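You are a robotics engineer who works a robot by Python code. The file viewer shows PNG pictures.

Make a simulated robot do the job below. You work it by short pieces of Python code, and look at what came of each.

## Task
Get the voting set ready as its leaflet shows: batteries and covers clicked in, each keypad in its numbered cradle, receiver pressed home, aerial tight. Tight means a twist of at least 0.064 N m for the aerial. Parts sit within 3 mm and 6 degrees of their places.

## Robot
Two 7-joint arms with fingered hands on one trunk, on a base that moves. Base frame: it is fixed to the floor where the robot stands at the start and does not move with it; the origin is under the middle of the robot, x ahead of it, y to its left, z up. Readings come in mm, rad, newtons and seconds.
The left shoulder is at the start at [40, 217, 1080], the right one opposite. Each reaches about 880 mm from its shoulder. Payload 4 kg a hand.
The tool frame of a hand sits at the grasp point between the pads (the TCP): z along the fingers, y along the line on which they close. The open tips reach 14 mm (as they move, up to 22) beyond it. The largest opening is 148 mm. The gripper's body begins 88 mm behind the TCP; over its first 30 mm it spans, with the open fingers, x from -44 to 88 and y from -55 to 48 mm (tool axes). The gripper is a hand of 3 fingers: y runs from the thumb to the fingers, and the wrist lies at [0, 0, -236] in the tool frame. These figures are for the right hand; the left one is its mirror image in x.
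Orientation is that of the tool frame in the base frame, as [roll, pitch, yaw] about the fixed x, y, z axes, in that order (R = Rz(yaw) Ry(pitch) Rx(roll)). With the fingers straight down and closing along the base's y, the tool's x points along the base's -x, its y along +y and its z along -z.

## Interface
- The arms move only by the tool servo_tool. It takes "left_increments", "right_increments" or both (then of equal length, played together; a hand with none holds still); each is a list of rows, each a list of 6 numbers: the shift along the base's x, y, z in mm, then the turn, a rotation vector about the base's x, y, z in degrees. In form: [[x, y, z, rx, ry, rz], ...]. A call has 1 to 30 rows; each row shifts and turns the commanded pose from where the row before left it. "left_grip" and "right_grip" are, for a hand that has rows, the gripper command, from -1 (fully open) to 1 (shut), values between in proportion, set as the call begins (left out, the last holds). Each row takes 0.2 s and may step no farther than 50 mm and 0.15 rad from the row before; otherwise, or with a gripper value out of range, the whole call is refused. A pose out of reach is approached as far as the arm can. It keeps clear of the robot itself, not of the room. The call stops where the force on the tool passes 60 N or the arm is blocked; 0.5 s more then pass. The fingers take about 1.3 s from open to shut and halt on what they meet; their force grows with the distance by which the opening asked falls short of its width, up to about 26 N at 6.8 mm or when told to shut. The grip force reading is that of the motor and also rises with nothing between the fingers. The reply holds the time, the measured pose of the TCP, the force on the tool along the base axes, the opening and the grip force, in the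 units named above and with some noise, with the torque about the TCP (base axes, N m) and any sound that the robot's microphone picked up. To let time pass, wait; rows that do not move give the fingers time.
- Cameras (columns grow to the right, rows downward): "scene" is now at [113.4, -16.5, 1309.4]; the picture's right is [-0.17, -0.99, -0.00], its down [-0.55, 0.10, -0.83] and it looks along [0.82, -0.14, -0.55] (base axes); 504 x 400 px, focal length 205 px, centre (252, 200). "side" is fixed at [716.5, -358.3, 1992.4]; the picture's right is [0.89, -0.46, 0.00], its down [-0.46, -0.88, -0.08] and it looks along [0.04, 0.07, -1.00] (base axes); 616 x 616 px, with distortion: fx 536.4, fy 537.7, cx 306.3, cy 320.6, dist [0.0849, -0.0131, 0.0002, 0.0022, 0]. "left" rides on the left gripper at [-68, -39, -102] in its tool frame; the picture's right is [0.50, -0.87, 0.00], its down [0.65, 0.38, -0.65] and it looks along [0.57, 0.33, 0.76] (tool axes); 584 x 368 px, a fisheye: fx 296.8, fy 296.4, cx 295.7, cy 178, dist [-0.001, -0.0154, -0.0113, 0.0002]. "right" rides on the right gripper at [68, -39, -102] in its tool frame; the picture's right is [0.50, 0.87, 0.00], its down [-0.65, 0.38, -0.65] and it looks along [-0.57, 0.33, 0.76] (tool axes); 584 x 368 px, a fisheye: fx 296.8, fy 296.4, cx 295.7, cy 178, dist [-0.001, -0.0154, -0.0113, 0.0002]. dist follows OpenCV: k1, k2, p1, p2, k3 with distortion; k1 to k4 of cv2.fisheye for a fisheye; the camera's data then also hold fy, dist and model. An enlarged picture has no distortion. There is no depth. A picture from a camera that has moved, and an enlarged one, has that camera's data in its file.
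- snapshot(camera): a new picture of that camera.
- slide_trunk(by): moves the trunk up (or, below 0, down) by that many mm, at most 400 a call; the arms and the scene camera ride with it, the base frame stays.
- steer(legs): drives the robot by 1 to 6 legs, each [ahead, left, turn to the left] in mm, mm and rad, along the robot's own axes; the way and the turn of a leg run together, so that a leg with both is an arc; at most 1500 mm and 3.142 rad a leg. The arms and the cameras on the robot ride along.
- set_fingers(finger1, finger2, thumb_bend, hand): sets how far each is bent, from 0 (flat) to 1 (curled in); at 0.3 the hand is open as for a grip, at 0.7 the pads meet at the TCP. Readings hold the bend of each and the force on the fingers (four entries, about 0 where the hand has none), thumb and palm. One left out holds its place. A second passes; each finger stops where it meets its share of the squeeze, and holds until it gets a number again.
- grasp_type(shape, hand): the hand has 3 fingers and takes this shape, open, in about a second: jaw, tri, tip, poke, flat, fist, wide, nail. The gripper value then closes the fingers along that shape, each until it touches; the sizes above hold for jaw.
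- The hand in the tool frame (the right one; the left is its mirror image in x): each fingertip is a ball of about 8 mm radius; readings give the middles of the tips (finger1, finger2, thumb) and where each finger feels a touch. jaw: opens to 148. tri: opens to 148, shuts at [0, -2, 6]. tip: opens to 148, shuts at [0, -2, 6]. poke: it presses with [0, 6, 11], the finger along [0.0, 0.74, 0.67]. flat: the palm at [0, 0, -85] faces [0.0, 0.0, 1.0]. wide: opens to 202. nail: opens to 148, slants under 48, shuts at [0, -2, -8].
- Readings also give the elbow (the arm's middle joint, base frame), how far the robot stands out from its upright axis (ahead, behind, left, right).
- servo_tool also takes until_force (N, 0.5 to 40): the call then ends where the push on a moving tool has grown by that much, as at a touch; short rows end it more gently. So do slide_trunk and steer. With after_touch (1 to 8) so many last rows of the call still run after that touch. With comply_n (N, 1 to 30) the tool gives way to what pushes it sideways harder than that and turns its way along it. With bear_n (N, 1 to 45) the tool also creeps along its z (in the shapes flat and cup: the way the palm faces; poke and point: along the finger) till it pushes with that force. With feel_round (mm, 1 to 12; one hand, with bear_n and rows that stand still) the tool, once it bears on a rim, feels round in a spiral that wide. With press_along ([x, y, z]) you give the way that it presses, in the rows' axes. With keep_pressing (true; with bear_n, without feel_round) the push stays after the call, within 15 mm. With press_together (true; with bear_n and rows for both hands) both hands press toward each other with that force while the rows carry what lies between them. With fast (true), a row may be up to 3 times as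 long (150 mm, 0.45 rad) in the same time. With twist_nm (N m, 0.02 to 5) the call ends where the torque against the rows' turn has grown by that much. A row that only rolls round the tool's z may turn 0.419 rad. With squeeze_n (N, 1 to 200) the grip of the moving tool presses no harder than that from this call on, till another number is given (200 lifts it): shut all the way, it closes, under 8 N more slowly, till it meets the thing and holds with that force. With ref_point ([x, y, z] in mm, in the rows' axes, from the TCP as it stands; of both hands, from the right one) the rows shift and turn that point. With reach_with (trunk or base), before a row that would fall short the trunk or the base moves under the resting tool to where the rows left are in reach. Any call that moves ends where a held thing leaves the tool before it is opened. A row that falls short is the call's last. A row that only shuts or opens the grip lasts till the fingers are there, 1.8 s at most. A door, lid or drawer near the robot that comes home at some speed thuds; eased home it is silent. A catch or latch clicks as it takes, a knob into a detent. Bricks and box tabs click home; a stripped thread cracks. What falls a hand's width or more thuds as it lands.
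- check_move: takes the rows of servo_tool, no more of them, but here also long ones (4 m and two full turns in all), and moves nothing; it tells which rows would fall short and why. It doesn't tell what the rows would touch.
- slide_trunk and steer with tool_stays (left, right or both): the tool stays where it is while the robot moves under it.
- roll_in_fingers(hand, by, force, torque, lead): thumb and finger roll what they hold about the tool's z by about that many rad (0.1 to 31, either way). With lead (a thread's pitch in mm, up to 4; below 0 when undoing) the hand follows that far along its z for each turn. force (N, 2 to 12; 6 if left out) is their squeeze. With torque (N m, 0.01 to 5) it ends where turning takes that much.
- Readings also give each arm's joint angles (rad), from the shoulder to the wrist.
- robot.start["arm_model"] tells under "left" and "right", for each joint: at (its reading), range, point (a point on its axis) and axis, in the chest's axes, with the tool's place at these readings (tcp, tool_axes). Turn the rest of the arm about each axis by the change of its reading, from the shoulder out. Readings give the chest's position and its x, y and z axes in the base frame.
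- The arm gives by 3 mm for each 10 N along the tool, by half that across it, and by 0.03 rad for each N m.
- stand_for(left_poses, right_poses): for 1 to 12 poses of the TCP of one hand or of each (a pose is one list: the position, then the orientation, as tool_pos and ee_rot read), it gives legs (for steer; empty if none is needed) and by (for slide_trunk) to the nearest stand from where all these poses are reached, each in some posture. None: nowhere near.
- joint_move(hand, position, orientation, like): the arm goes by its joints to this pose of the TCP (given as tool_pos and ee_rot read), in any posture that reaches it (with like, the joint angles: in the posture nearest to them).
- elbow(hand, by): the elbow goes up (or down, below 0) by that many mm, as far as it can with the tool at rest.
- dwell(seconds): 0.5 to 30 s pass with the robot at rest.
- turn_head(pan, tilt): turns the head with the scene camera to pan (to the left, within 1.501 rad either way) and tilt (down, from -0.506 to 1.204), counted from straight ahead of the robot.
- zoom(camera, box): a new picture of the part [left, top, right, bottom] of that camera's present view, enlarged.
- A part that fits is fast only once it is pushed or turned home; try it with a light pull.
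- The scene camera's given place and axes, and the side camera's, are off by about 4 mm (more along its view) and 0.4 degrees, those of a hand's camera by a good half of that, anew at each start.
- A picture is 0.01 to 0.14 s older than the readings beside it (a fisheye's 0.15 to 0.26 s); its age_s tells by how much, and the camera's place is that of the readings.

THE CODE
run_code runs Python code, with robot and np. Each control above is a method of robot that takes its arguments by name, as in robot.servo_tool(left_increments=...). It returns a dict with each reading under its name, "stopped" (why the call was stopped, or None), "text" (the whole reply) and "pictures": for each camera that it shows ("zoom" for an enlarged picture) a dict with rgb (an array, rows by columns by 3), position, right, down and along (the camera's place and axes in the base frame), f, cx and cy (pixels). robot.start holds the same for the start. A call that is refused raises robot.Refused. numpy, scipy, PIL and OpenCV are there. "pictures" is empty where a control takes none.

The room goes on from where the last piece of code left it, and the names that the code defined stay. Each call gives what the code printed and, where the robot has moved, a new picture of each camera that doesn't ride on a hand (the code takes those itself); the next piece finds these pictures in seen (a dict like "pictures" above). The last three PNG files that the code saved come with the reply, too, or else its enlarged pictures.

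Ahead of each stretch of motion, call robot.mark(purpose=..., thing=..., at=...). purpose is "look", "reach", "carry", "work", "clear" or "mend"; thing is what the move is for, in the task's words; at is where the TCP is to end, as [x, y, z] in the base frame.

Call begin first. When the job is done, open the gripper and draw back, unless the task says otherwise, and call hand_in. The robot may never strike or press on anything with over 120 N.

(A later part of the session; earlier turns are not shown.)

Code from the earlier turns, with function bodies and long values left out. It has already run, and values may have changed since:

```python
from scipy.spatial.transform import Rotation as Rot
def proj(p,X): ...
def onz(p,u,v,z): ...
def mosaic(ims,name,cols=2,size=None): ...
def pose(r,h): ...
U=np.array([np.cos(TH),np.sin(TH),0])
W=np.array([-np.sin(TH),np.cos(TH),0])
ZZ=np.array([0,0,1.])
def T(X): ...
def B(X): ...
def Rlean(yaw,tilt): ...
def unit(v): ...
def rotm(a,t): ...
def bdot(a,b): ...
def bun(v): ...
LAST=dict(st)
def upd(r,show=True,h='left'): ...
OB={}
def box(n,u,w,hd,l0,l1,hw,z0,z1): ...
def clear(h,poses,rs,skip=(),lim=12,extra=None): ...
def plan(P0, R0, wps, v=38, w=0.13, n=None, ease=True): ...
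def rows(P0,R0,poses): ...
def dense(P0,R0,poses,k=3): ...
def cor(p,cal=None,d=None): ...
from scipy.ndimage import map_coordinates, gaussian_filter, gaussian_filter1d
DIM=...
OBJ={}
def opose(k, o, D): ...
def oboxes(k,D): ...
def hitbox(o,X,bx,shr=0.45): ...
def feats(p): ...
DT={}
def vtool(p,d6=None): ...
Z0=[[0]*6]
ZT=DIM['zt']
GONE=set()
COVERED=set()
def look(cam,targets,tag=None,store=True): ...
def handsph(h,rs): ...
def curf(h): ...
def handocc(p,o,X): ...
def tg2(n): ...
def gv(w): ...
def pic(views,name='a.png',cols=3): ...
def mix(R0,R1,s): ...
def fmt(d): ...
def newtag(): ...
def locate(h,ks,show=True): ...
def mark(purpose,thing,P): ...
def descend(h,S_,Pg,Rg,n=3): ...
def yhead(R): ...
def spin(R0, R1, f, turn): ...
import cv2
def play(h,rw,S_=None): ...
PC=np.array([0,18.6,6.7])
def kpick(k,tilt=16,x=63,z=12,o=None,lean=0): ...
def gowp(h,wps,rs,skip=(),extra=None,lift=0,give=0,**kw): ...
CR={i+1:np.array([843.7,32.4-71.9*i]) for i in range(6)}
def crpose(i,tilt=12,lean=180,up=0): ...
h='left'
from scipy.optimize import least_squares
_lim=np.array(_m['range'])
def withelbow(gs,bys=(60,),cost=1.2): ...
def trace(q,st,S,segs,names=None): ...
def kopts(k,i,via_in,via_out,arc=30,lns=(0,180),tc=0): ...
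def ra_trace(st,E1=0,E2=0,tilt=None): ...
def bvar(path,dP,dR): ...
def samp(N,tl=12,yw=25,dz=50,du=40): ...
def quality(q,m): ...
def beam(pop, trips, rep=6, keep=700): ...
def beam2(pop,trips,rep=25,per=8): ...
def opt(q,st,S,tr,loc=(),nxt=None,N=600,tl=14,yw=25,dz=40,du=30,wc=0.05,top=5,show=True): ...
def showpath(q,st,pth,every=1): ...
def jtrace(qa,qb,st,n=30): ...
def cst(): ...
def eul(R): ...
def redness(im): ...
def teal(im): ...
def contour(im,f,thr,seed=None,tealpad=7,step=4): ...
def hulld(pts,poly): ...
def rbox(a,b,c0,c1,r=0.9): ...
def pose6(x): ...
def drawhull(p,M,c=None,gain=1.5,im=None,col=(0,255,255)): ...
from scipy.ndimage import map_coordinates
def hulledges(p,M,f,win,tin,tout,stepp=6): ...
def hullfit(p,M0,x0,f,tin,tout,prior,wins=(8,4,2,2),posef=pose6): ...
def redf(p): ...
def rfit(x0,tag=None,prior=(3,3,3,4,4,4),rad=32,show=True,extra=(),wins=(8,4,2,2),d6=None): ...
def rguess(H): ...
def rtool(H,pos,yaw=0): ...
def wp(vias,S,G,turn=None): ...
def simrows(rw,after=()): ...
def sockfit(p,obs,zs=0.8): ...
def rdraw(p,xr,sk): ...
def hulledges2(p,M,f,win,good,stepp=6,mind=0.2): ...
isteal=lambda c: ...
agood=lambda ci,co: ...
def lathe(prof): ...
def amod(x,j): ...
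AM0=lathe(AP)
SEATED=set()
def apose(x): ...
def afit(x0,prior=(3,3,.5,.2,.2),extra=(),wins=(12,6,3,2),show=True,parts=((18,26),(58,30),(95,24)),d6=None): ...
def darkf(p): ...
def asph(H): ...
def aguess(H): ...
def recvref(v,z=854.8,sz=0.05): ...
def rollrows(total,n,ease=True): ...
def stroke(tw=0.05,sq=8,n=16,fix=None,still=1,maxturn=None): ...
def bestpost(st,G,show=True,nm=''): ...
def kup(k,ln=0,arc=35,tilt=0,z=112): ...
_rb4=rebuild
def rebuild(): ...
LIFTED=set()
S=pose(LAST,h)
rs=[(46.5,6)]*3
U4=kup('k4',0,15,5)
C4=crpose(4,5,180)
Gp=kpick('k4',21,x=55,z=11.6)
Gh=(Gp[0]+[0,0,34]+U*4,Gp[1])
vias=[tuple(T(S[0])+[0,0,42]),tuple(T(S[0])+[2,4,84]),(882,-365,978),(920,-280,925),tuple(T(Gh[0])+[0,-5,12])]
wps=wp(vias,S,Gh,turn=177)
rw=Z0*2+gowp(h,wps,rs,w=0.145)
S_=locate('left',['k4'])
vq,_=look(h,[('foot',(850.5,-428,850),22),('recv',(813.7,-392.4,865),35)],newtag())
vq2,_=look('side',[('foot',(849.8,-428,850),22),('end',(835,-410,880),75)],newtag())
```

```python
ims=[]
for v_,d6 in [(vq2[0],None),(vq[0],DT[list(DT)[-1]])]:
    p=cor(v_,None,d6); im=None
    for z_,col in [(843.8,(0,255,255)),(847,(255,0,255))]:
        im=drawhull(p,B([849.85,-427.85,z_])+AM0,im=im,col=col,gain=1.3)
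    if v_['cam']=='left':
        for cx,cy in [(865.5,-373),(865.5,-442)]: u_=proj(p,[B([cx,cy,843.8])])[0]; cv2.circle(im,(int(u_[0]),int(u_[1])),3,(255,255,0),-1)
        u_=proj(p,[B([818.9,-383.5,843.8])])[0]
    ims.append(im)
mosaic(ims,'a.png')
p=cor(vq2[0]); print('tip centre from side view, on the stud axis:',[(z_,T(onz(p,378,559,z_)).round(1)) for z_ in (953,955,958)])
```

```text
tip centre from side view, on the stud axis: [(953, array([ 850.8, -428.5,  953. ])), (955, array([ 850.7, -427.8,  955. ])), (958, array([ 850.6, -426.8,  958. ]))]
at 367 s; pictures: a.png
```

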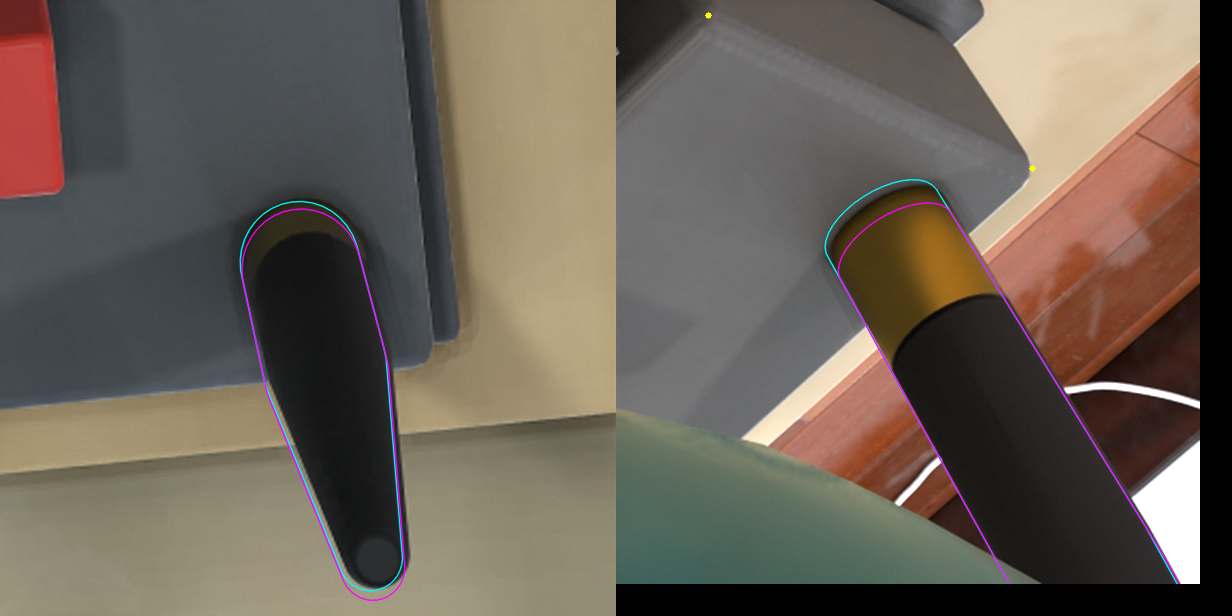

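```python
rw=descend(h,S_,*Gp); print(np.array(rw).round(1)); print(fmt(clear(h,dense(*S_,play(h,rw,S_)),curf(h),lim=10,skip=('k4h','k4e','k4p','k4f'))))
r=upd(robot.servo_tool(left_increments=rw,until_force=4))
S_=locate('left',['k4']); Pk,Rk=opose('k4',OBJ['k4'],DIM); print('pinch point in keypad',Rk.T@(S_[0]+S_[1]@PC-Pk))
```

```text
[[ -1.3   1.1 -14.4  -0.1   0.    0.2]
 [ -0.5   0.4 -11.9  -0.    0.    0.1]
 [  0.    0.   -5.8   0.    0.    0. ]]
{'sill': 34.3, 'table': 2.8, 'cradles': 8.6, 'k4all': 3.3}
t 369.3 stop None | left tcp [ 927.83 -237.47  837.4 ] y-heading 166.7 tilt 20.8 F [-1.39 -0.02 -0.4 ] w 74.7 gf 0.0
   q [1.278, 1.07, -1.813, 1.302, -2.213, 0.981, 0.812] elb [ 704.  -15. 1201.] bend [0.5, 0.49, 0.5] ff [0.0, 0.0, 0.0, 0.0, 0.0, 0.1] tips [[-38.5, 23.6, 4.7], [40.1, 22.3, 5.9], [-0.7, -46.0, 5.7]]
   extra {"left joints allow a turn about the tool's z of": [4.014, -2.443]}
tfix [-0.74  0.41  0.28] [ 0.    0.   -0.01] [('k4', 40, 0.02)]
pinch point in keypad [54.53 -0.42 12.62]
at 369 s; pictures: scene, side, a.png
```

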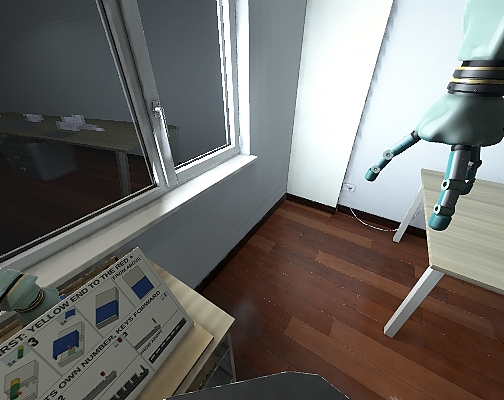

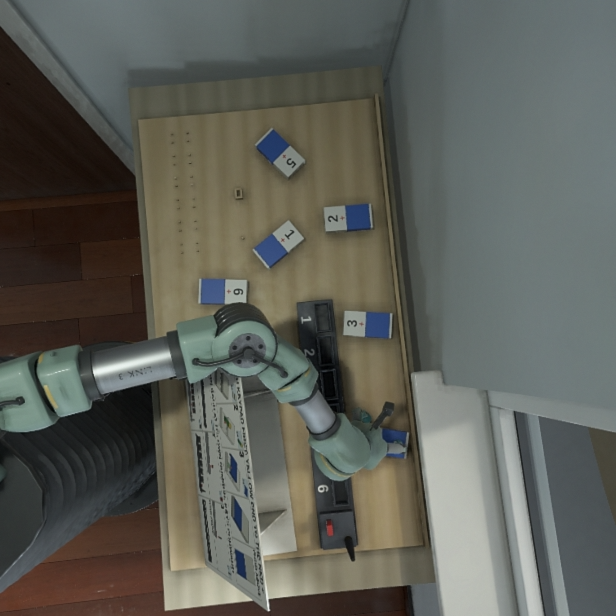

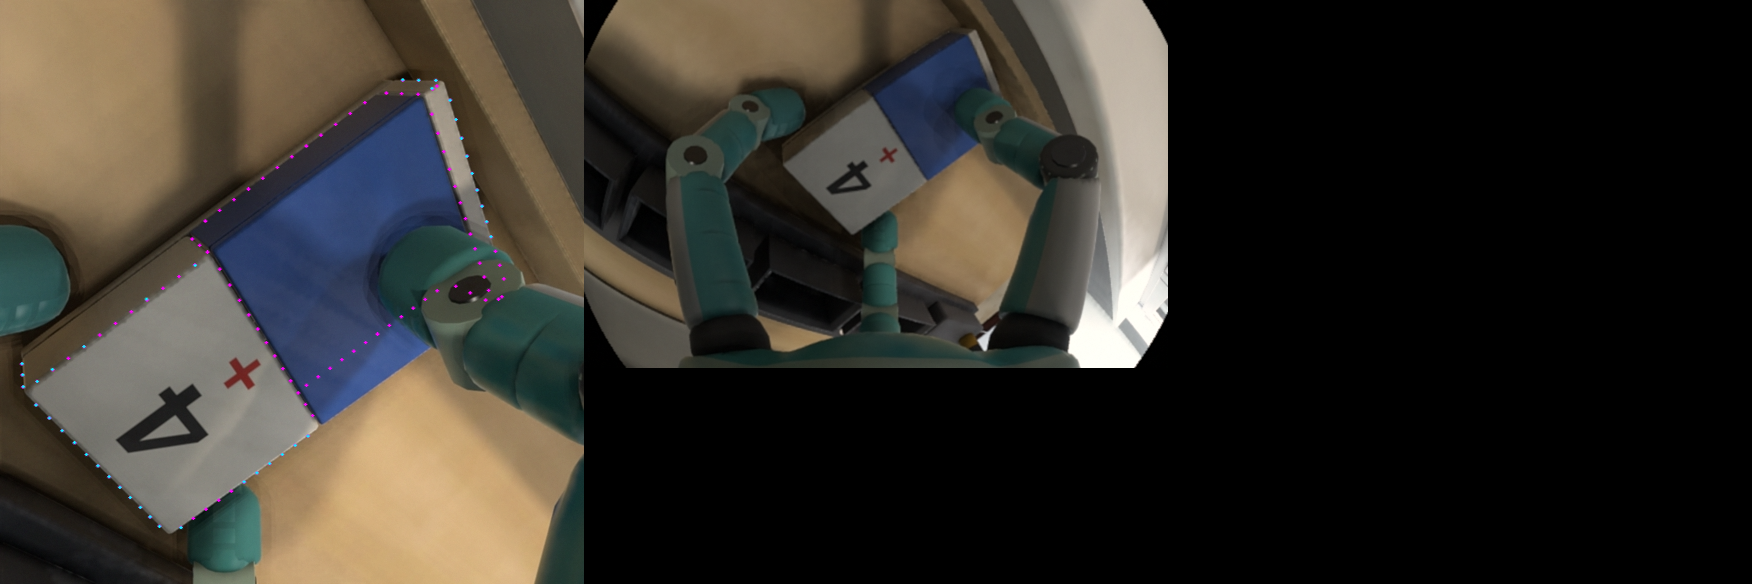

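```python
r=upd(robot.set_fingers(finger1=.575,finger2=.575,hand='left'))
# generic segment fit
def ksegs():
    S=[]; X0,X1,Y,Z1=-31.,73.05,26.95,22.5; ex,ey,ez=np.eye(3); e=0.25
    for y in (-1,1):
        for z,nz in((0,-1),(Z1,1)): S.append(([X0+2,y*(Y-e),z-nz*e],[X1-2,y*(Y-e),z-nz*e],[y*ey,nz*ez]))
        for x,nx in((X0,-1),(X1,1)): S.append(([x-nx*e,y*(Y-e),2],[x-nx*e,y*(Y-e),Z1-2],[y*ey,nx*ex]))
        for x in(-25.8,25.8): S.append(([x,y*Y,7],[x,y*Y,21],[y*ey]))
        S.append(([-24,y*Y,5.2],[24,y*Y,5.2],[y*ey]))
    for x,nx in((X0,-1),(X1,1)):
        for z,nz in((0,-1),(Z1,1)): S.append(([x-nx*e,-Y+2,z-nz*e],[x-nx*e,Y-2,z-nz*e],[nx*ex,nz*ez]))
    for x in(-25.8,25.8): S.append(([x,-Y+2,Z1-.1],[x,Y-2,Z1-.1],[ez]))
    return [(np.array(a,float),np.array(b,float),n) for a,b,n in S]
KSEG=ksegs()
def segpts(segs,cam,step=3.5,minang=0.04):
    X=[];Tn=[]
    for a,b,ns in segs:
        L=np.linalg.norm(b-a); m=max(2,int(L/step)); t=(b-a)/L
        for s in (np.arange(m)+.5)/m:
            x=a+(b-a)*s; d=unit(cam-x); c=[n@d for n in ns]
            if max(c)>minang: X.append(x); Tn.append(t)
    return np.array(X),np.array(Tn)
def segmeas(p,q,segs,P,R,win,occ=(),step=3.5,thr=0.012):
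    X,Tn=segpts(segs,R.T@(q['position']-P),step); Xw=P+X@R.T; ok=~handocc(p,q['position'],Xw) if p['cam']=='left' else np.ones(len(X),bool)
    for Po,Ro,bx in occ: ok&=~hitbox(Ro.T@(q['position']-Po),(Xw-Po)@Ro,bx,-0.8)
    dep=(Xw-q['position'])@q['along']; ok&=dep>20; uv=proj(q,Xw); tv=bun(proj(q,Xw+0.2*Tn@R.T)-uv); nv=np.stack([-tv[:,1],tv[:,0]],1); sc=q['f']/np.maximum(dep,20); F=feats(p); hh,ww=F.shape[1:]
    ok&=(uv[:,0]>6)&(uv[:,0]<ww-7)&(uv[:,1]>6)&(uv[:,1]<hh-7); out=[]
    for n in np.where(ok)[0]:
        if p.get('teal') is not None and p['teal'][int(uv[n,1]),int(uv[n,0])]: continue
        wp=max(3.0,win*sc[n]); s=np.arange(-wp-2,wp+2.01,0.5); al=np.linspace(-1,1,5)*max(1.5,0.5*sc[n]); g=uv[n]+s[:,None,None]*nv[n]+al[None,:,None]*tv[n]
        pr=np.stack([map_coordinates(F[c],[g[...,1],g[...,0]],order=1,mode='nearest').mean(1) for c in range(3)]); gr=gaussian_filter1d(pr,1.6,axis=1,order=1)*2
        mag=np.sqrt(gr[0]**2+9*gr[1]**2+9*gr[2]**2); m2=mag*np.exp(-0.5*(s/wp)**2); m2[:3]=0; m2[-3:]=0; i=int(np.argmax(m2))
        if mag[i]<thr or mag[i]<mag[i-1] or mag[i]<mag[i+1]: continue
        den=mag[i-1]-2*mag[i]+mag[i+1]; out.append((X[n],uv[n]+(s[i]+(0.25*(mag[i-1]-mag[i+1])/den if den<0 else 0))*nv[n],nv[n],sc[n]))
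    return dict(q=q,p=p,X=np.array([o[0] for o in out]).reshape(-1,3),uv=np.array([o[1] for o in out]).reshape(-1,2),n=np.array([o[2] for o in out]).reshape(-1,2),sc=np.array([o[3] for o in out]),vis=int(ok.sum()))
def segfit(views,segs,P0,R0,prior,wins=(4,2,1,0.6),ctr=(0,0,0),d6=None,occ=(),step=3.5,x=None,thr=0.012):
    # x: shift of the point ctr (table axes) and turn (deg, table axes)
    ctr=np.array(ctr,float); qs=[cor(v,None,d6) for v in views]; x=np.zeros(6) if x is None else np.array(x,float); prior=np.array(prior,float)
    def ps(x): R=Rot.from_rotvec(np.radians(B(x[3:]))).as_matrix()@R0; return P0+R0@ctr+B(x[:3])-R@ctr,R
    for win in wins:
        ms=[segmeas(v,q,segs,*ps(x),win,occ,step,thr) for v,q in zip(views,qs)]; cc=max(1.2,2*win)
        def err(x): P,R=ps(x); return np.concatenate([bdot(proj(m['q'],P+m['X']@R.T)-m['uv'],m['n'])/m['sc'] for m in ms if len(m['X'])]+[np.zeros(0)])
        def res(x): e=err(x)/0.2; return np.r_[np.sign(e)*cc*np.sqrt(np.log1p((e/cc)**2))/np.sqrt(max(1,len(e)/50)),x/prior]
        s_=least_squares(res,x); x=s_.x
    e=err(x); P,R=ps(x); return dict(P=P,R=R,x=x,ms=ms,n=int((np.abs(e)<0.3).sum()),vis=sum(m['vis'] for m in ms),sd=np.sqrt(np.diag(np.linalg.inv(s_.jac.T@s_.jac))))
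def segdraw(v,fits,d6=None,gain=1.35):
    im=np.clip(v['rgb']*gain,0,255).astype(np.uint8); q=cor(v,None,d6)
    for segs,f in fits:
        X,_=segpts(segs,f['R'].T@(q['position']-f['P']),2.0)
        for x in proj(q,f['P']+X@f['R'].T):
            if np.all(np.abs(x)<5000): cv2.circle(im,tuple(int(t) for t in np.round(x*8)),8,(255,0,255),-1,cv2.LINE_AA,3)
        for m in f.get('ms',[]):
            if m['p'] is v:
                for x in m['uv']: cv2.circle(im,tuple(int(t) for t in np.round(x*8)),7,(0,255,255),-1,cv2.LINE_AA,3)
    return im
def touchmid(): t=LAST['left_touch']; return (np.array(t[0])+np.array(t[1]))/2
vs,full=look(h,[tg2('k4')],newtag()); Pk,Rk=opose('k4',OBJ['k4'],DIM)
fs=[segfit(vs,KSEG,Pk,Rk,(3,3,1.2,.3,.3,3),ctr=(55,0,11),x=[dx,0,0,0,0,0]) for dx in (0,2,4)]; f=max(fs,key=lambda f:f['n']); print([g['n'] for g in fs],f['vis'],f['x'].round(2))
Pt,Rt=vtool(vs[0],None); KC=f['R'].T@(Pt+Rt@touchmid()-f['P']); print('contact in keypad',KC); mosaic([segdraw(vs[0],[(KSEG,f)]),full],'a.png'); print(oboxes('k4',DIM))
```

```text
t 370.6 stop None | left tcp [ 927.75 -237.82  837.9 ] y-heading 166.7 tilt 20.8 F [-0.43 -0.82  0.7 ] w 57.6 gf 3.9
   q [1.279, 1.068, -1.813, 1.302, -2.213, 0.984, 0.81] elb [ 704.  -18. 1201.] bend [0.53, 0.55, 0.5] ff [3.8, 4.2, 0.0, 0.0, 0.0, 0.0] tips [[-35.7, 17.9, 7.4], [30.5, 18.0, 7.5], [-0.7, -46.0, 5.7]]
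   extra {'left_mean force': [-0.26, -0.09, -0.04], 'left_touch': [[-28.9, 18.0, 7.1], [24.7, 18.3, 7.7], None], 'right_mean force': [0.02, 0.18, -0.08]}
[84, 83, 85] 143 [ 2.3   1.7   0.8  -0.22  0.59 -0.39]
contact in keypad [55.83 -0.13 12.24]
[(25.995356829305955, 73.06714425431989, -26.9370728831151, 26.9370728831151, 0, 22.49516216001207), (-30.952878857942412, -25.995356829305955, -26.9370728831151, 26.9370728831151, 0, 22.49516216001207), (-30.952878857942412, 73.06714425431989, -26.9370728831151, 26.9370728831151, 0, 4.7)]
at 371 s; pictures: scene, side, a.png
```

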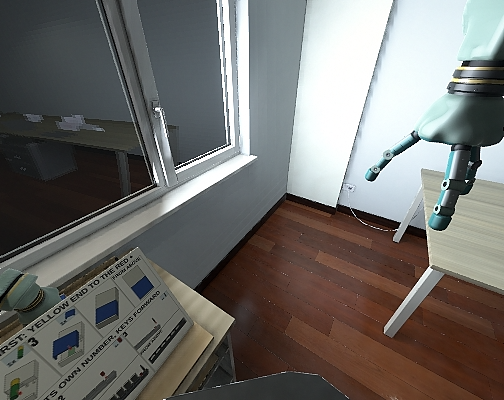

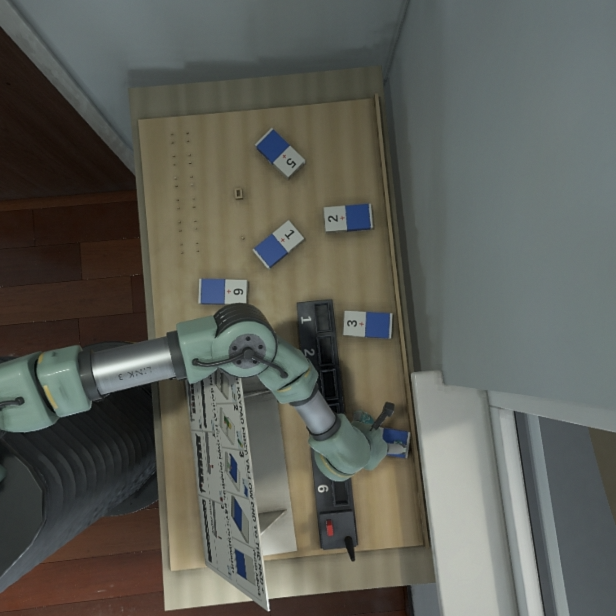

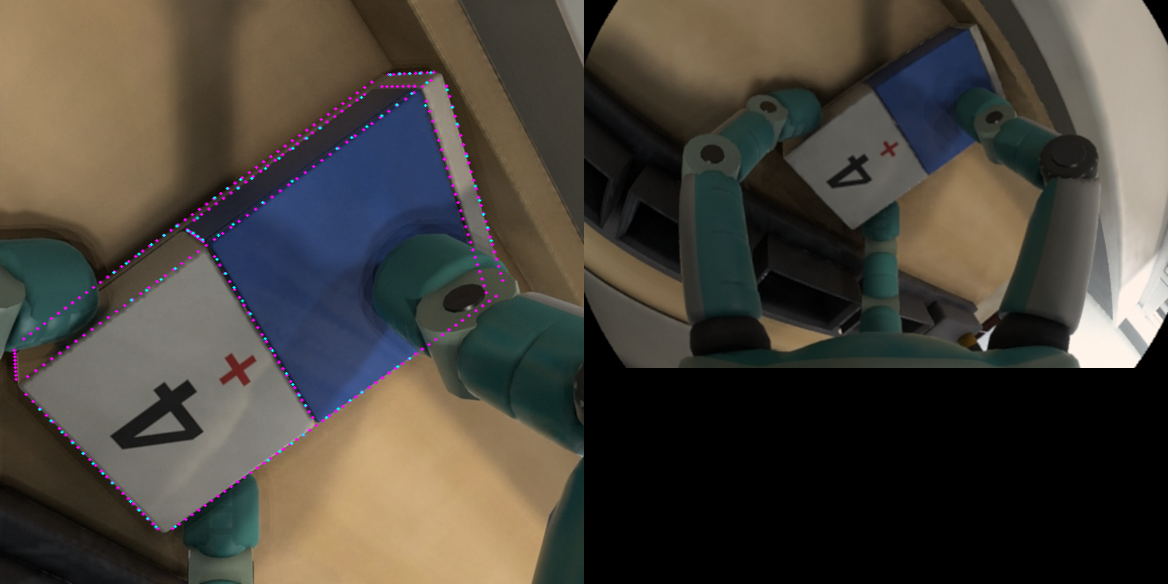

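```python
def liftpath(k,ln,tilt1,arc,top=14,n=9):
    # poses that stand the keypad up about the pinch; returns poses
    P0,R0=pose(LAST,h); pc=touchmid(); C0=P0+R0@pc; o=OBJ[k]; a_=np.radians(o[2]); hd=np.cos(a_)*U+np.sin(a_)*W; L=np.hypot(KC[0]+31,KC[2]); R1=Rlean(yhead(R0),tilt1); out=[]
    zs=np.r_[np.array([0.05,0.17,0.35,0.55,0.73,0.86,0.94,1.0])*(L-KC[2]),L-KC[2]+top*.55,L-KC[2]+top]
    for z_ in zs:
        th=np.arcsin(min(1,(z_+KC[2])/L)); f_=(np.cos(np.arcsin(KC[2]/L))-np.cos(th))/np.cos(np.arcsin(KC[2]/L)); R=mix(R0,R1,min(1,z_/(L-KC[2])))
        out.append((C0+[0,0,z_]-hd*arc*f_-R@pc,R))
    return out
LIFTED.add('k4'); rebuild()
ps=liftpath('k4',0,5,30); S=pose(LAST,h); rw=rows(*S,ps); print(np.array(rw).round(1)); print(fmt(clear(h,dense(*S,ps),curf(h),lim=15,skip=('table',))),robot.check_move(left_increments=rw)['text'][:60]); simrows(rw)
mark('carry','keypad 4',crpose(4,5,180)[0]); r=upd(robot.servo_tool(left_increments=rw))
def hangpose(ang=90,ln=0):
    P,R=pose(LAST,h); t=LAST['left_touch']; yk=R@unit(np.array(t[1])-np.array(t[0]))*(1 if ln==0 else -1)*-1
    yk=yk*np.sign(yk@np.cross(ZZ,R[:,1]*(1 if ln==0 else -1))); xk=unit(ZZ-yk*yk[2]); Rk=np.array([xk,yk,np.cross(xk,yk)]).T; Rk=rotm(yk,np.radians(90-ang))@Rk
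    return P+R@touchmid()-Rk@KC,Rk
def hangfit(ln=0,angs=(90,),extra=(),show=True,occ=()):
    global KC
    P0,R0=hangpose(angs[0],ln); vs,full=look(h,[('kt',T(P0+R0@[52,0,14]),40),('kb',T(P0+R0@[-2,0,14]),42)]+list(extra),newtag()); fs=[]
    for a_ in angs:
        P0,R0=hangpose(a_,ln); fs.append(segfit(vs[:2],KSEG,P0,R0,(1.5,1.5,2,3,3,3),ctr=KC,wins=(4,2.5,1.5,0.8,0.6)))
    f=max(fs,key=lambda f:f['n']); Pt,Rt=vtool(vs[0],None); R=f['R']; up=T(R[:,0]); ky=T(-R[:,2]); f['foot']=T(f['P']+R@[-31,0,11.25]); f['H']=(Rt.T@(f['P']-Pt),Rt.T@R); f['S']=(Pt,Rt); f['yaw']=np.degrees(np.arctan2(ky[1],ky[0]))%360
    print([g['n'] for g in fs],'of',f['vis'],'foot',f['foot'].round(1),'lean (u,w) deg',np.degrees(up[:2]).round(1),'keys face %.1f'%f['yaw'],'contact',(R.T@(Pt+Rt@touchmid()-f['P'])).round(1),'sd',f['sd'].round(2))
    if show: mosaic([segdraw(v_,[(KSEG,f)]) for v_ in vs[:2]]+[full],'a.png',cols=3)
    return f,vs
f,vs=hangfit(0,(90,84,78,96))
```

```text
[[ 0.3 -0.2  3.6  0.5  0.6 -0. ]
 [ 1.  -0.7  8.6  1.1  1.6 -0. ]
 [ 2.  -1.4 12.8  1.6  2.3 -0. ]
 [ 3.2 -2.2 14.2  1.8  2.6 -0. ]
 [ 4.1 -2.9 12.8  1.6  2.3 -0. ]
 [ 4.4 -3.1  9.2  1.2  1.7 -0. ]
 [ 4.1 -2.9  5.7  0.7  1.  -0. ]
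 [ 8.  -5.7  4.2  0.5  0.8 -0. ]
 [ 0.   0.   7.7  0.   0.   0. ]
 [ 0.   0.   6.3  0.   0.   0. ]]
{'sill': 24.5, 'cradles': 12.6} every row is in reach
left fingertips at the last pose, as n
  sim [ 1.46  0.87 -1.82  0.74 -1.82  1.44  0.05] e0 lf96 mg0.67 ew-22 [ 713.  -94. 1227.]
t 373.1 stop None | left tcp [ 960.3  -245.86  921.3 ] y-heading 166.8 tilt 4.9 F [ 0.33  0.78 -0.9 ] w 58.0 gf 2.8
   q [1.466, 0.902, -1.812, 0.798, -1.838, 1.436, 0.08] elb [ 714.  -83. 1230.] bend [0.52, 0.56, 0.5] ff [2.7, 2.8, 0.0, 0.0, 0.0, 0.1] tips [[-35.9, 18.4, 7.1], [28.0, 19.3, 6.2], [-0.7, -46.0, 5.7]]
   extra {'left_touch': [[-32.9, 18.1, 6.9], [20.8, 18.4, 5.9], None], "left joints allow a turn about the tool's z of": [2.967, -2.967]}
[51, 63, 111, 49] of 281 foot [ 960.9 -248.   830.5] lean (u,w) deg [-10.1   9.3] keys face 166.0 contact [54.3  1.6 10. ] sd [0.26 0.16 0.41 0.1  0.17 0.2 ]
at 373 s; pictures: scene, side, a.png
```

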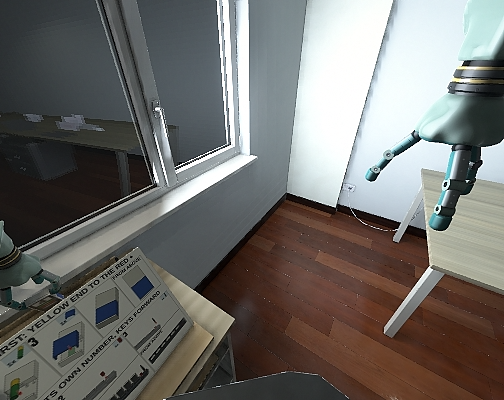

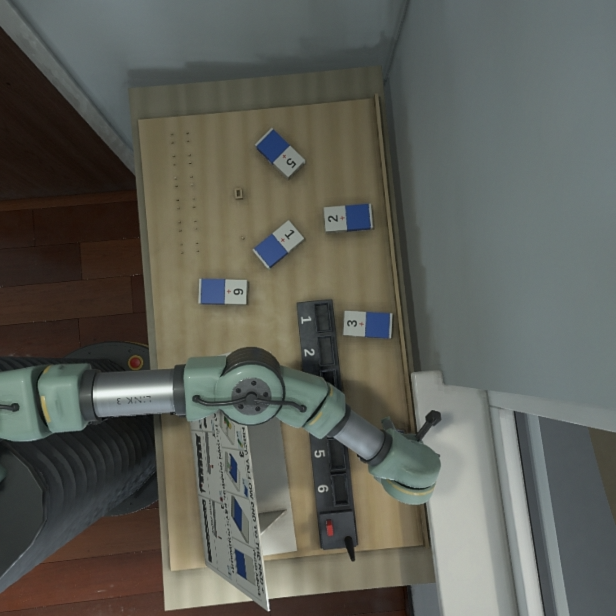

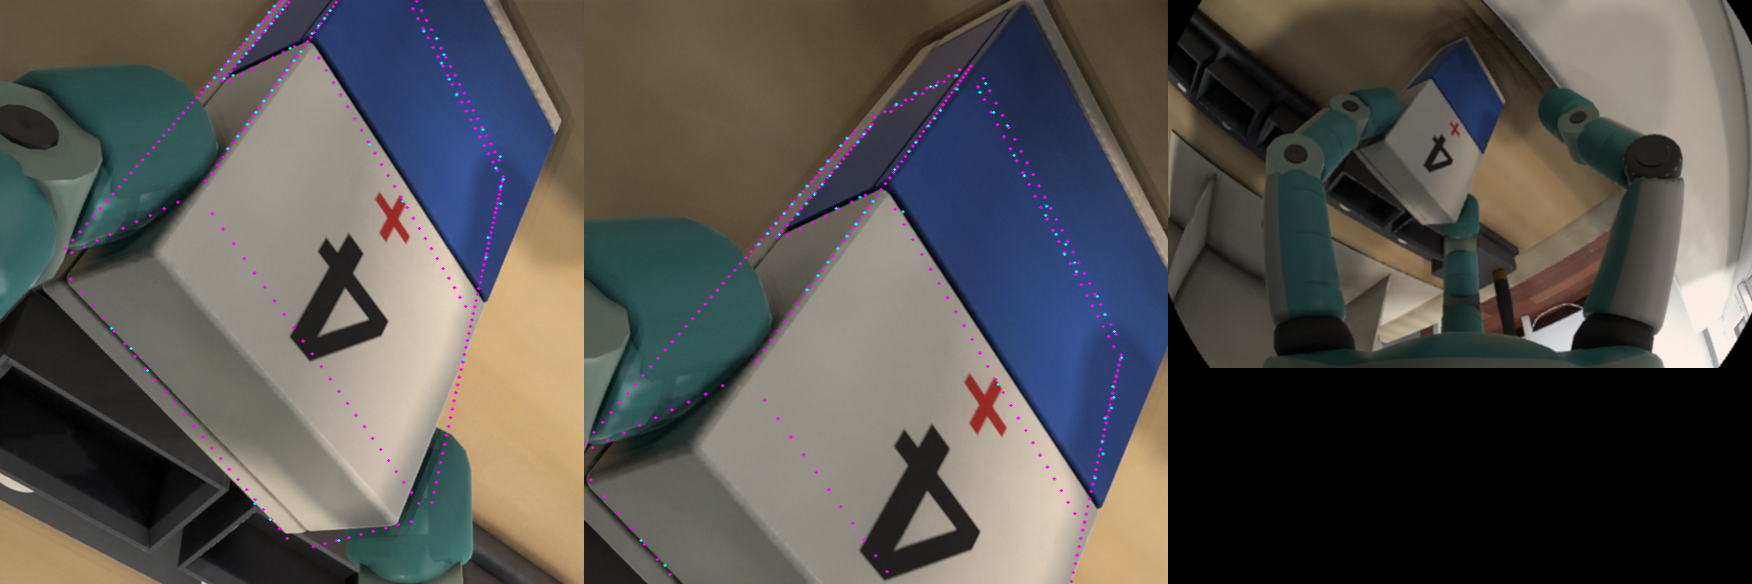

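```python
f,vs=hangfit(0,(35,40,45,50,55,60,65,70,75))
```

```text
[65, 67, 70, 62, 73, 114, 160, 150, 76] of 219 foot [ 977.2 -246.6  832.7] lean (u,w) deg [-23.6   7.5] keys face 167.9 contact [56.7 -0.4 14.8] sd [0.14 0.14 0.24 0.13 0.12 0.16]
at 373 s; pictures: a.png
```

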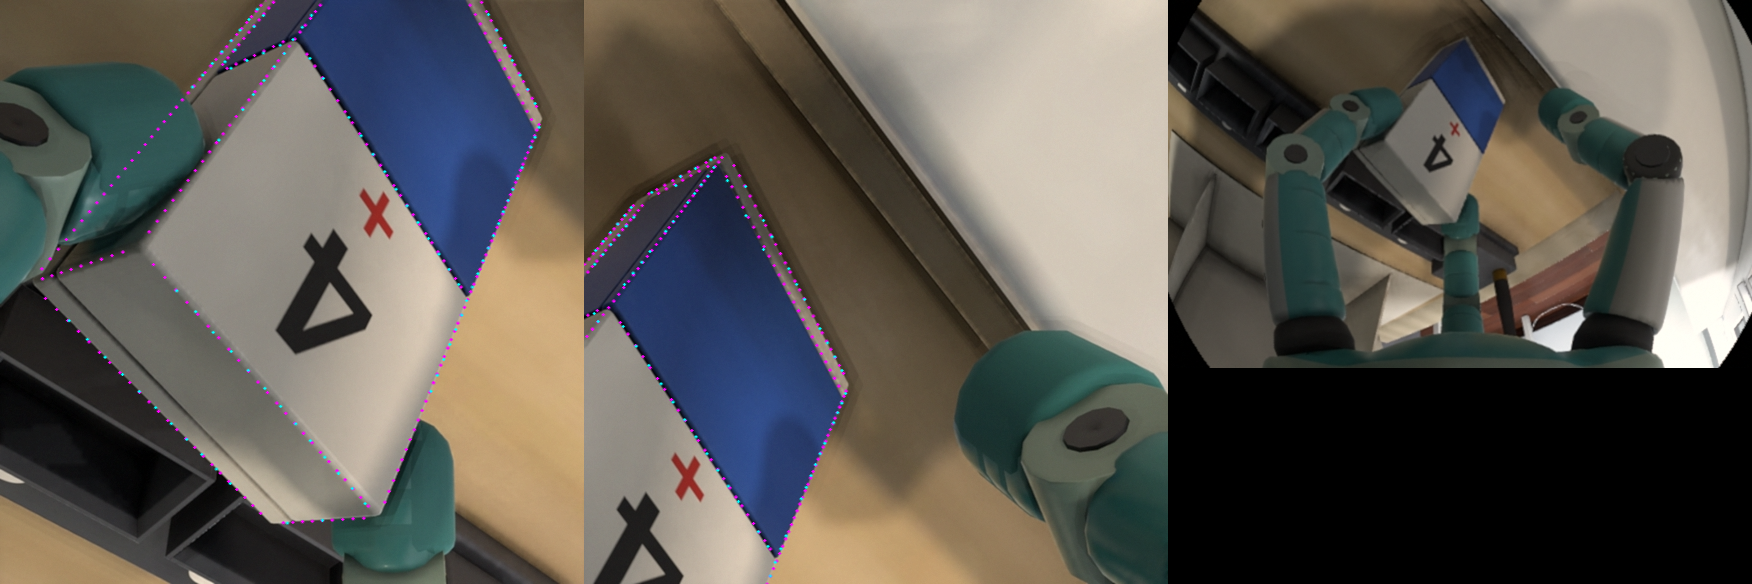

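```python
RKC=np.array([ZZ,-W,U]).T
FOOT=np.array([-31,0,11.25])
def crhand(i,H,up=0,off=(0,0),Rk=None):
    Rk=RKC if Rk is None else Rk; Pk=B([CR[i][0]+off[0],CR[i][1]+off[1],821.7+up])-Rk@FOOT; R=Rk@H[1].T; return Pk-R@H[0],R
def ksph(H):
    X=np.array([(x,y,11.25) for x in (-22,0,22,44,64) for y in (-17,0,17)]); return np.c_[H[0]+X@H[1].T,np.full(len(X),13.)]
H4=f['H']; G=crhand(4,H4,up=40); S=pose(LAST,h)
print(T(G[0]),yhead(G[1]),T(-G[1][:,2]))
wps=[(S[0]*0.7+G[0]*0.3+[0,0,18],mix(S[1],G[1],0.35)),G]
rw=gowp(h,wps,curf(h),extra=ksph(H4),v=24,w=0.07)
simrows(rw,after=[(crhand(4,H4,up=0),[],None)])
print(_lim)
for P,R in play(h,rw): print(T(P+R@(H4[0]+H4[1]@FOOT)).round(1))
```

```text
[ 866.47 -189.24  948.76] 179.72165704944433 [ 0.35 -0.03  0.94]
9 rows; clear {'sill': (29.9, 0, 36), 'cradles': (7.0, 21, 36)}
  chk: every row is in reach
  sim: q end [ 1.53  0.96 -1.93  0.8  -1.75  1.94 -0.03] max err 0.0 elbow end [ 716.  -61. 1242.] w range -90.0 -61.0 zmin 1231.0 leaf 152
  sim [ 1.52  0.95 -1.93  0.77 -1.75  1.95 -0.05] e0 lf148 mg0.63 ew-65 [ 714.  -65. 1241.]
   0      [ 1.42  0.91 -1.9   0.68 -1.71  1.87 -0.07] e0 lf136 mg0.65 sp0.05 [ 712.  -79. 1216.]
[[-1.15  2.97]
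 [-0.4   2.57]
 [-2.57  2.57]
 [ 0.03  2.51]
 [-2.86  2.86]
 [-2.86  2.86]
 [-3.    3.  ]]
[ 969.8 -243.4  839.2]
[ 956.3 -236.7  849.6]
[ 939.6 -228.6  857. ]
[ 922.1 -220.2  857.8]
[ 903.8 -211.5  858.4]
[ 884.8 -202.5  859.3]
[ 865.1 -193.3  860.3]
[ 850.9 -186.7  861.2]
[ 843.7 -183.3  861.7]
at 373 s; pictures: scene, side
```

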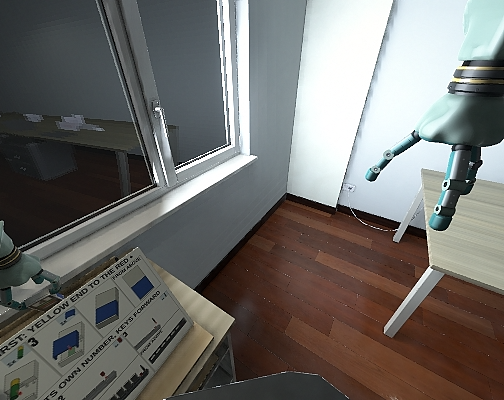

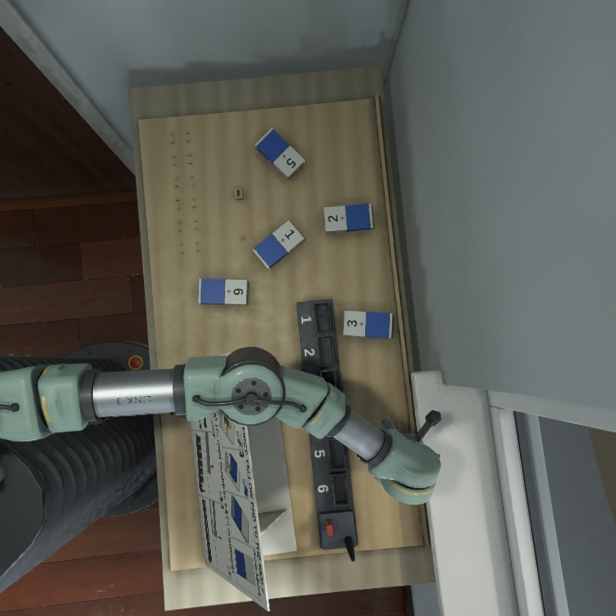

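```python
wps=[(S[0]*0.7+G[0]*0.3+[0,0,22],mix(S[1],G[1],0.35)),G]
ps=plan(*S,wps,v=24,w=0.07); rw=rows(*S,ps)
mark('carry','keypad 4',G[0])
r=upd(robot.servo_tool(left_increments=rw))
def heldfit(H,extra=(),show=True,occ=(),prior=(1.5,1.5,2,3,3,3),dang=(0,)):
    P,R=pose(LAST,h); P0,R0=P+R@H[0],R@H[1]
    vs,full=look(h,[('kt',T(P0+R0@[52,0,14]),40),('kb',T(P0+R0@[-2,0,14]),42)]+list(extra),newtag()); fs=[]
    for a_ in dang:
        Ra=rotm(R0[:,1],np.radians(a_))@R0; fs.append(segfit(vs[:2],KSEG,P0+R0@KC-Ra@KC,Ra,prior,ctr=KC,wins=(4,2.5,1.5,0.8,0.6)))
    f=max(fs,key=lambda f:f['n']); Pt,Rt=vtool(vs[0],None); R=f['R']; up=T(R[:,0]); ky=T(-R[:,2]); f['foot']=T(f['P']+R@FOOT); f['H']=(Rt.T@(f['P']-Pt),Rt.T@R); f['S']=(Pt,Rt); f['yaw']=np.degrees(np.arctan2(ky[1],ky[0]))%360
    print([g['n'] for g in fs],'of',f['vis'],'foot',f['foot'].round(1),'lean (u,w) deg',np.degrees(up[:2]).round(1),'keys face %.1f'%f['yaw'],'contact',(R.T@(Pt+Rt@touchmid()-f['P'])).round(1),'sd',f['sd'].round(2))
    if show: mosaic([segdraw(v_,[(KSEG,f)]) for v_ in vs[:2]]+list(vs[2:])+[full],'a.png',cols=3)
    return f,vs
f,vs=heldfit(H4,extra=[('cr',(CR[4][0],CR[4][1],849),50)],dang=(0,-4,4,-8,8))
```

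```text
t 375.4 stop None | left tcp [ 868.67 -186.02  949.1 ] y-heading 179.8 tilt 20.8 F [-0.17  0.15 -0.8 ] w 58.1 gf 2.2
   q [1.536, 0.979, -1.927, 0.819, -1.761, 1.939, -0.03] elb [ 712.  -57. 1245.] bend [0.52, 0.56, 0.5] ff [2.8, 2.8, 0.0, 0.0, 0.0, 0.0] tips [[-35.9, 18.4, 7.1], [28.0, 17.4, 6.5], [-0.7, -46.0, 5.7]]
   extra {'left_touch': [[-33.4, 17.4, 7.3], [20.9, 19.2, 5.4], None], "left joints allow a turn about the tool's z of": [2.967, -2.967]}
[125, 76, 146, 78, 143] of 240 foot [ 852.9 -181.   861.8] lean (u,w) deg [-4.5  0.5] keys face 180.6 contact [56.9 -0.1 14.6] sd [0.2  0.13 0.17 0.13 0.14 0.18]
at 375 s; pictures: scene, side, a.png
```

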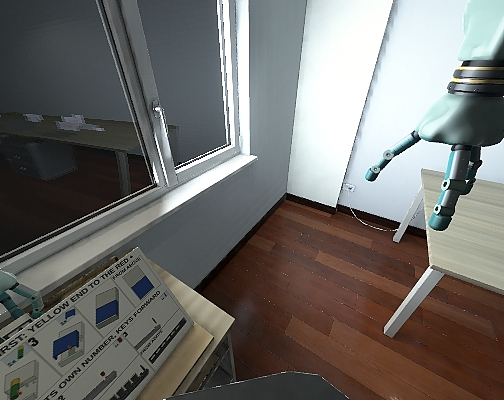

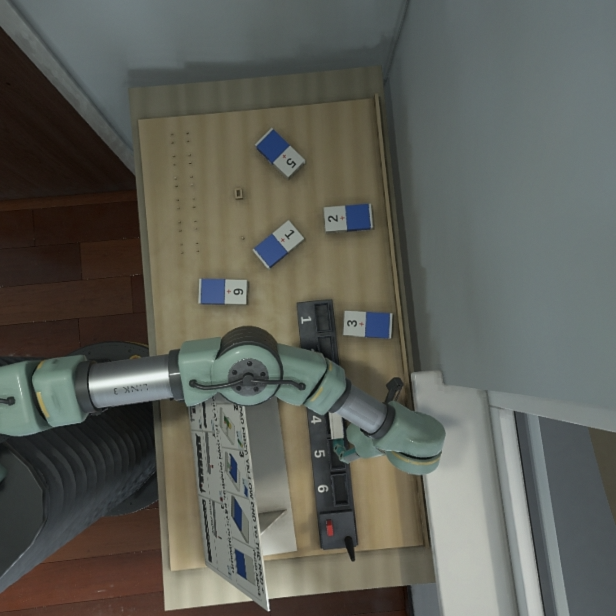

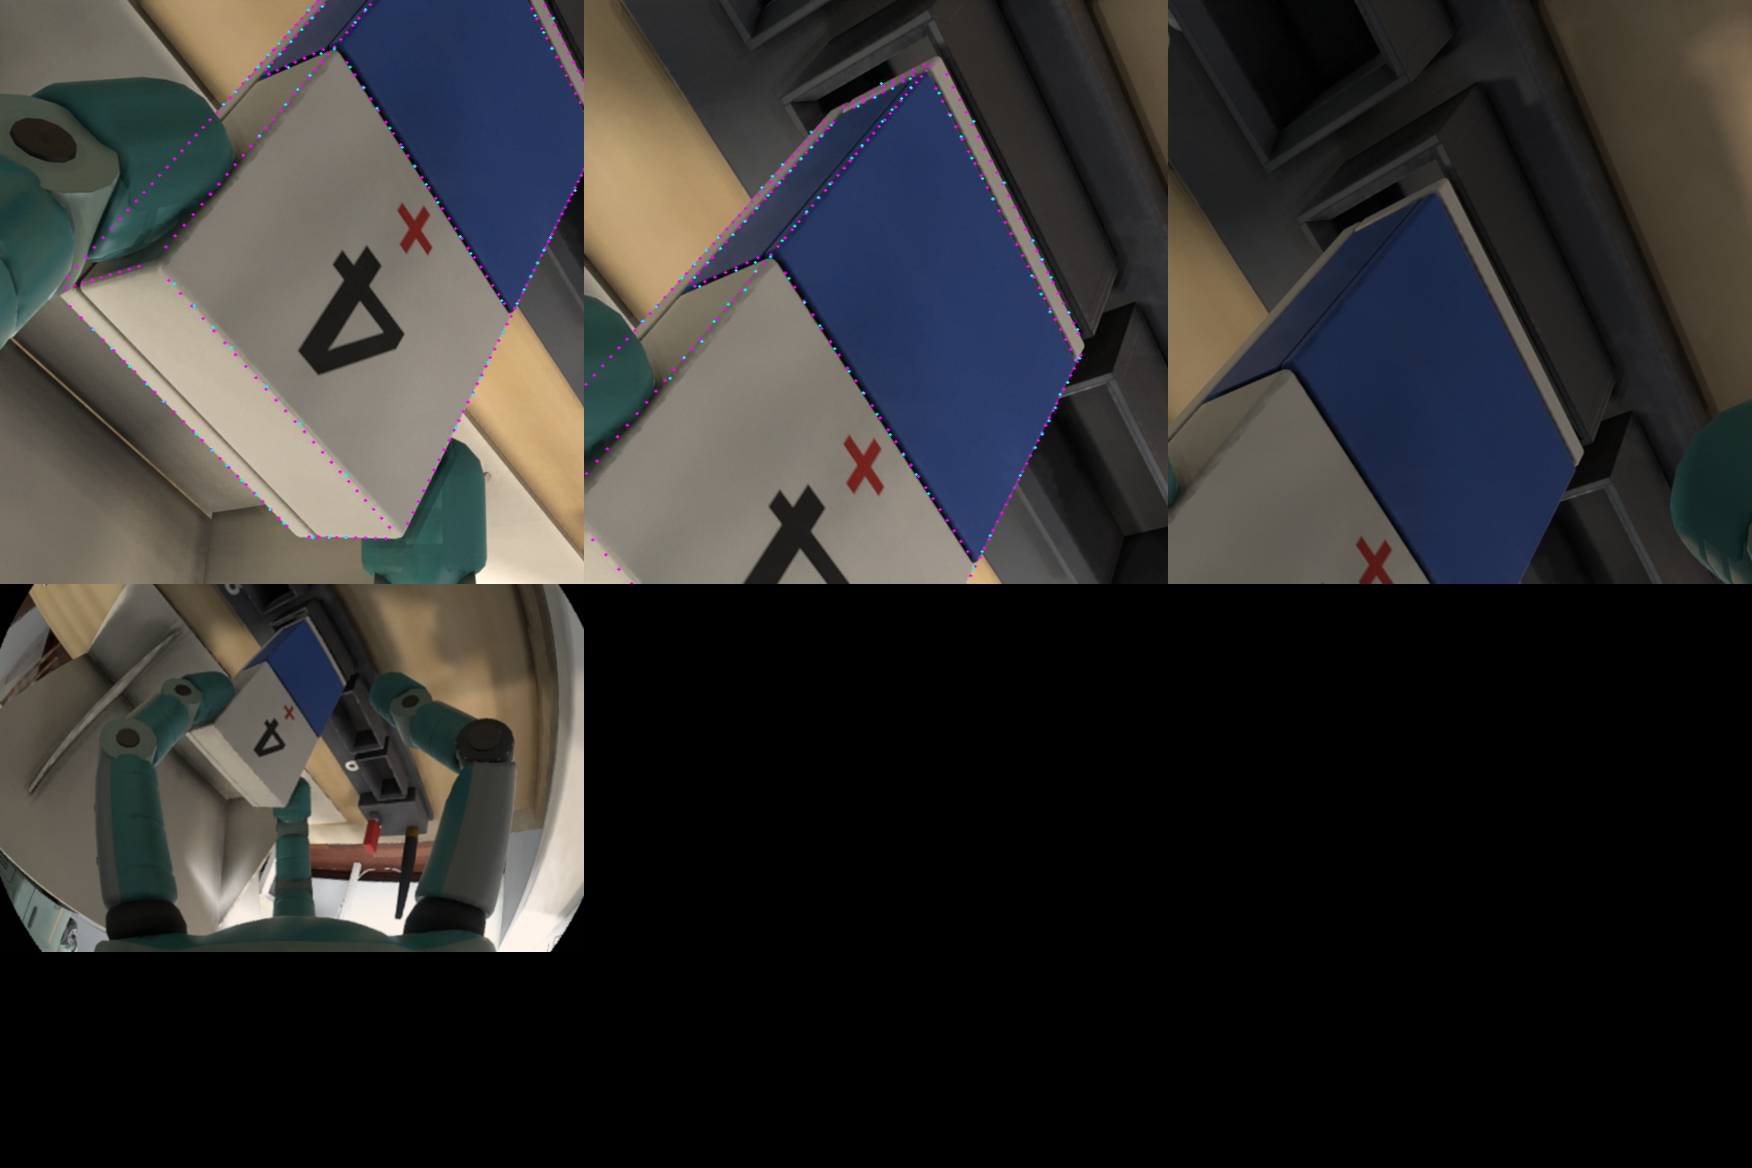

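```python
RTB=np.array([U,W,ZZ]).T
def crsegs(ids,i0,a=16.0,b=31.75,hv=18):
    S_=[]; ex,ey,ez=np.eye(3)
    for i in ids:
        c=np.array([0,CR[i][1]-CR[i0][1],0.])
        for s in (-1,1):
            S_.append((c+[s*a,-b+1.5,0],c+[s*a,b-1.5,0],[s*ex,ez])); S_.append((c+[-a+1.5,s*b,0],c+[a-1.5,s*b,0],[s*ey,ez]))
    return S_
KBOX=None
def crfit(i,vs,f,ids=None,prior=(2,2,1,0.2,0.2,0.5),wins=(3,2,1.2,0.8),occ=()):
    ids=ids or [j for j in (i-1,i,i+1) if 1<=j<=6]; sg=crsegs(ids,i); P0=B([CR[i][0],CR[i][1],849.2])
    oc=[(f['P'],f['R'],KB)] if f is not None else []
    oc+=[(B([CR[j][0],CR[j][1],821.7])-RKC@FOOT,RKC,KB) for j in SEATED]+list(occ)
    g=segfit(vs,sg,P0,RTB,prior,wins=wins,occ=oc,thr=0.008); print('cradle',i,'n',g['n'],'of',g['vis'],'shift',g['x'].round(2),'sd',g['sd'].round(2)); g['sg']=sg; return g
```

```text
at 375 s; pictures: none, as the robot has not moved
```

```python
KB=(-32,74,-28,28,-1,23.5)
def crlook(i,f,ids=None,show=True,**kw):
    ids=ids or [j for j in (i-1,i,i+1) if 1<=j<=6 ]
    cv_,full=look(h,[('cr%d'%j,(CR[j][0],CR[j][1],849),42) for j in ids],newtag())
    g=crfit(i,cv_,f,ids,**kw)
    if show: mosaic([segdraw(v_,[(g['sg'],g)],gain=2.2) for v_ in cv_],'b.png',cols=3)
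    return g,cv_
g,cv_=crlook(4,f)
```

```text
cradle 4 n 66 of 106 shift [-1.76  1.33 -0.5  -0.22 -0.18 -0.05] sd [0.19 0.08 0.32 0.14 0.18 0.1 ]
at 375 s; pictures: b.png
```

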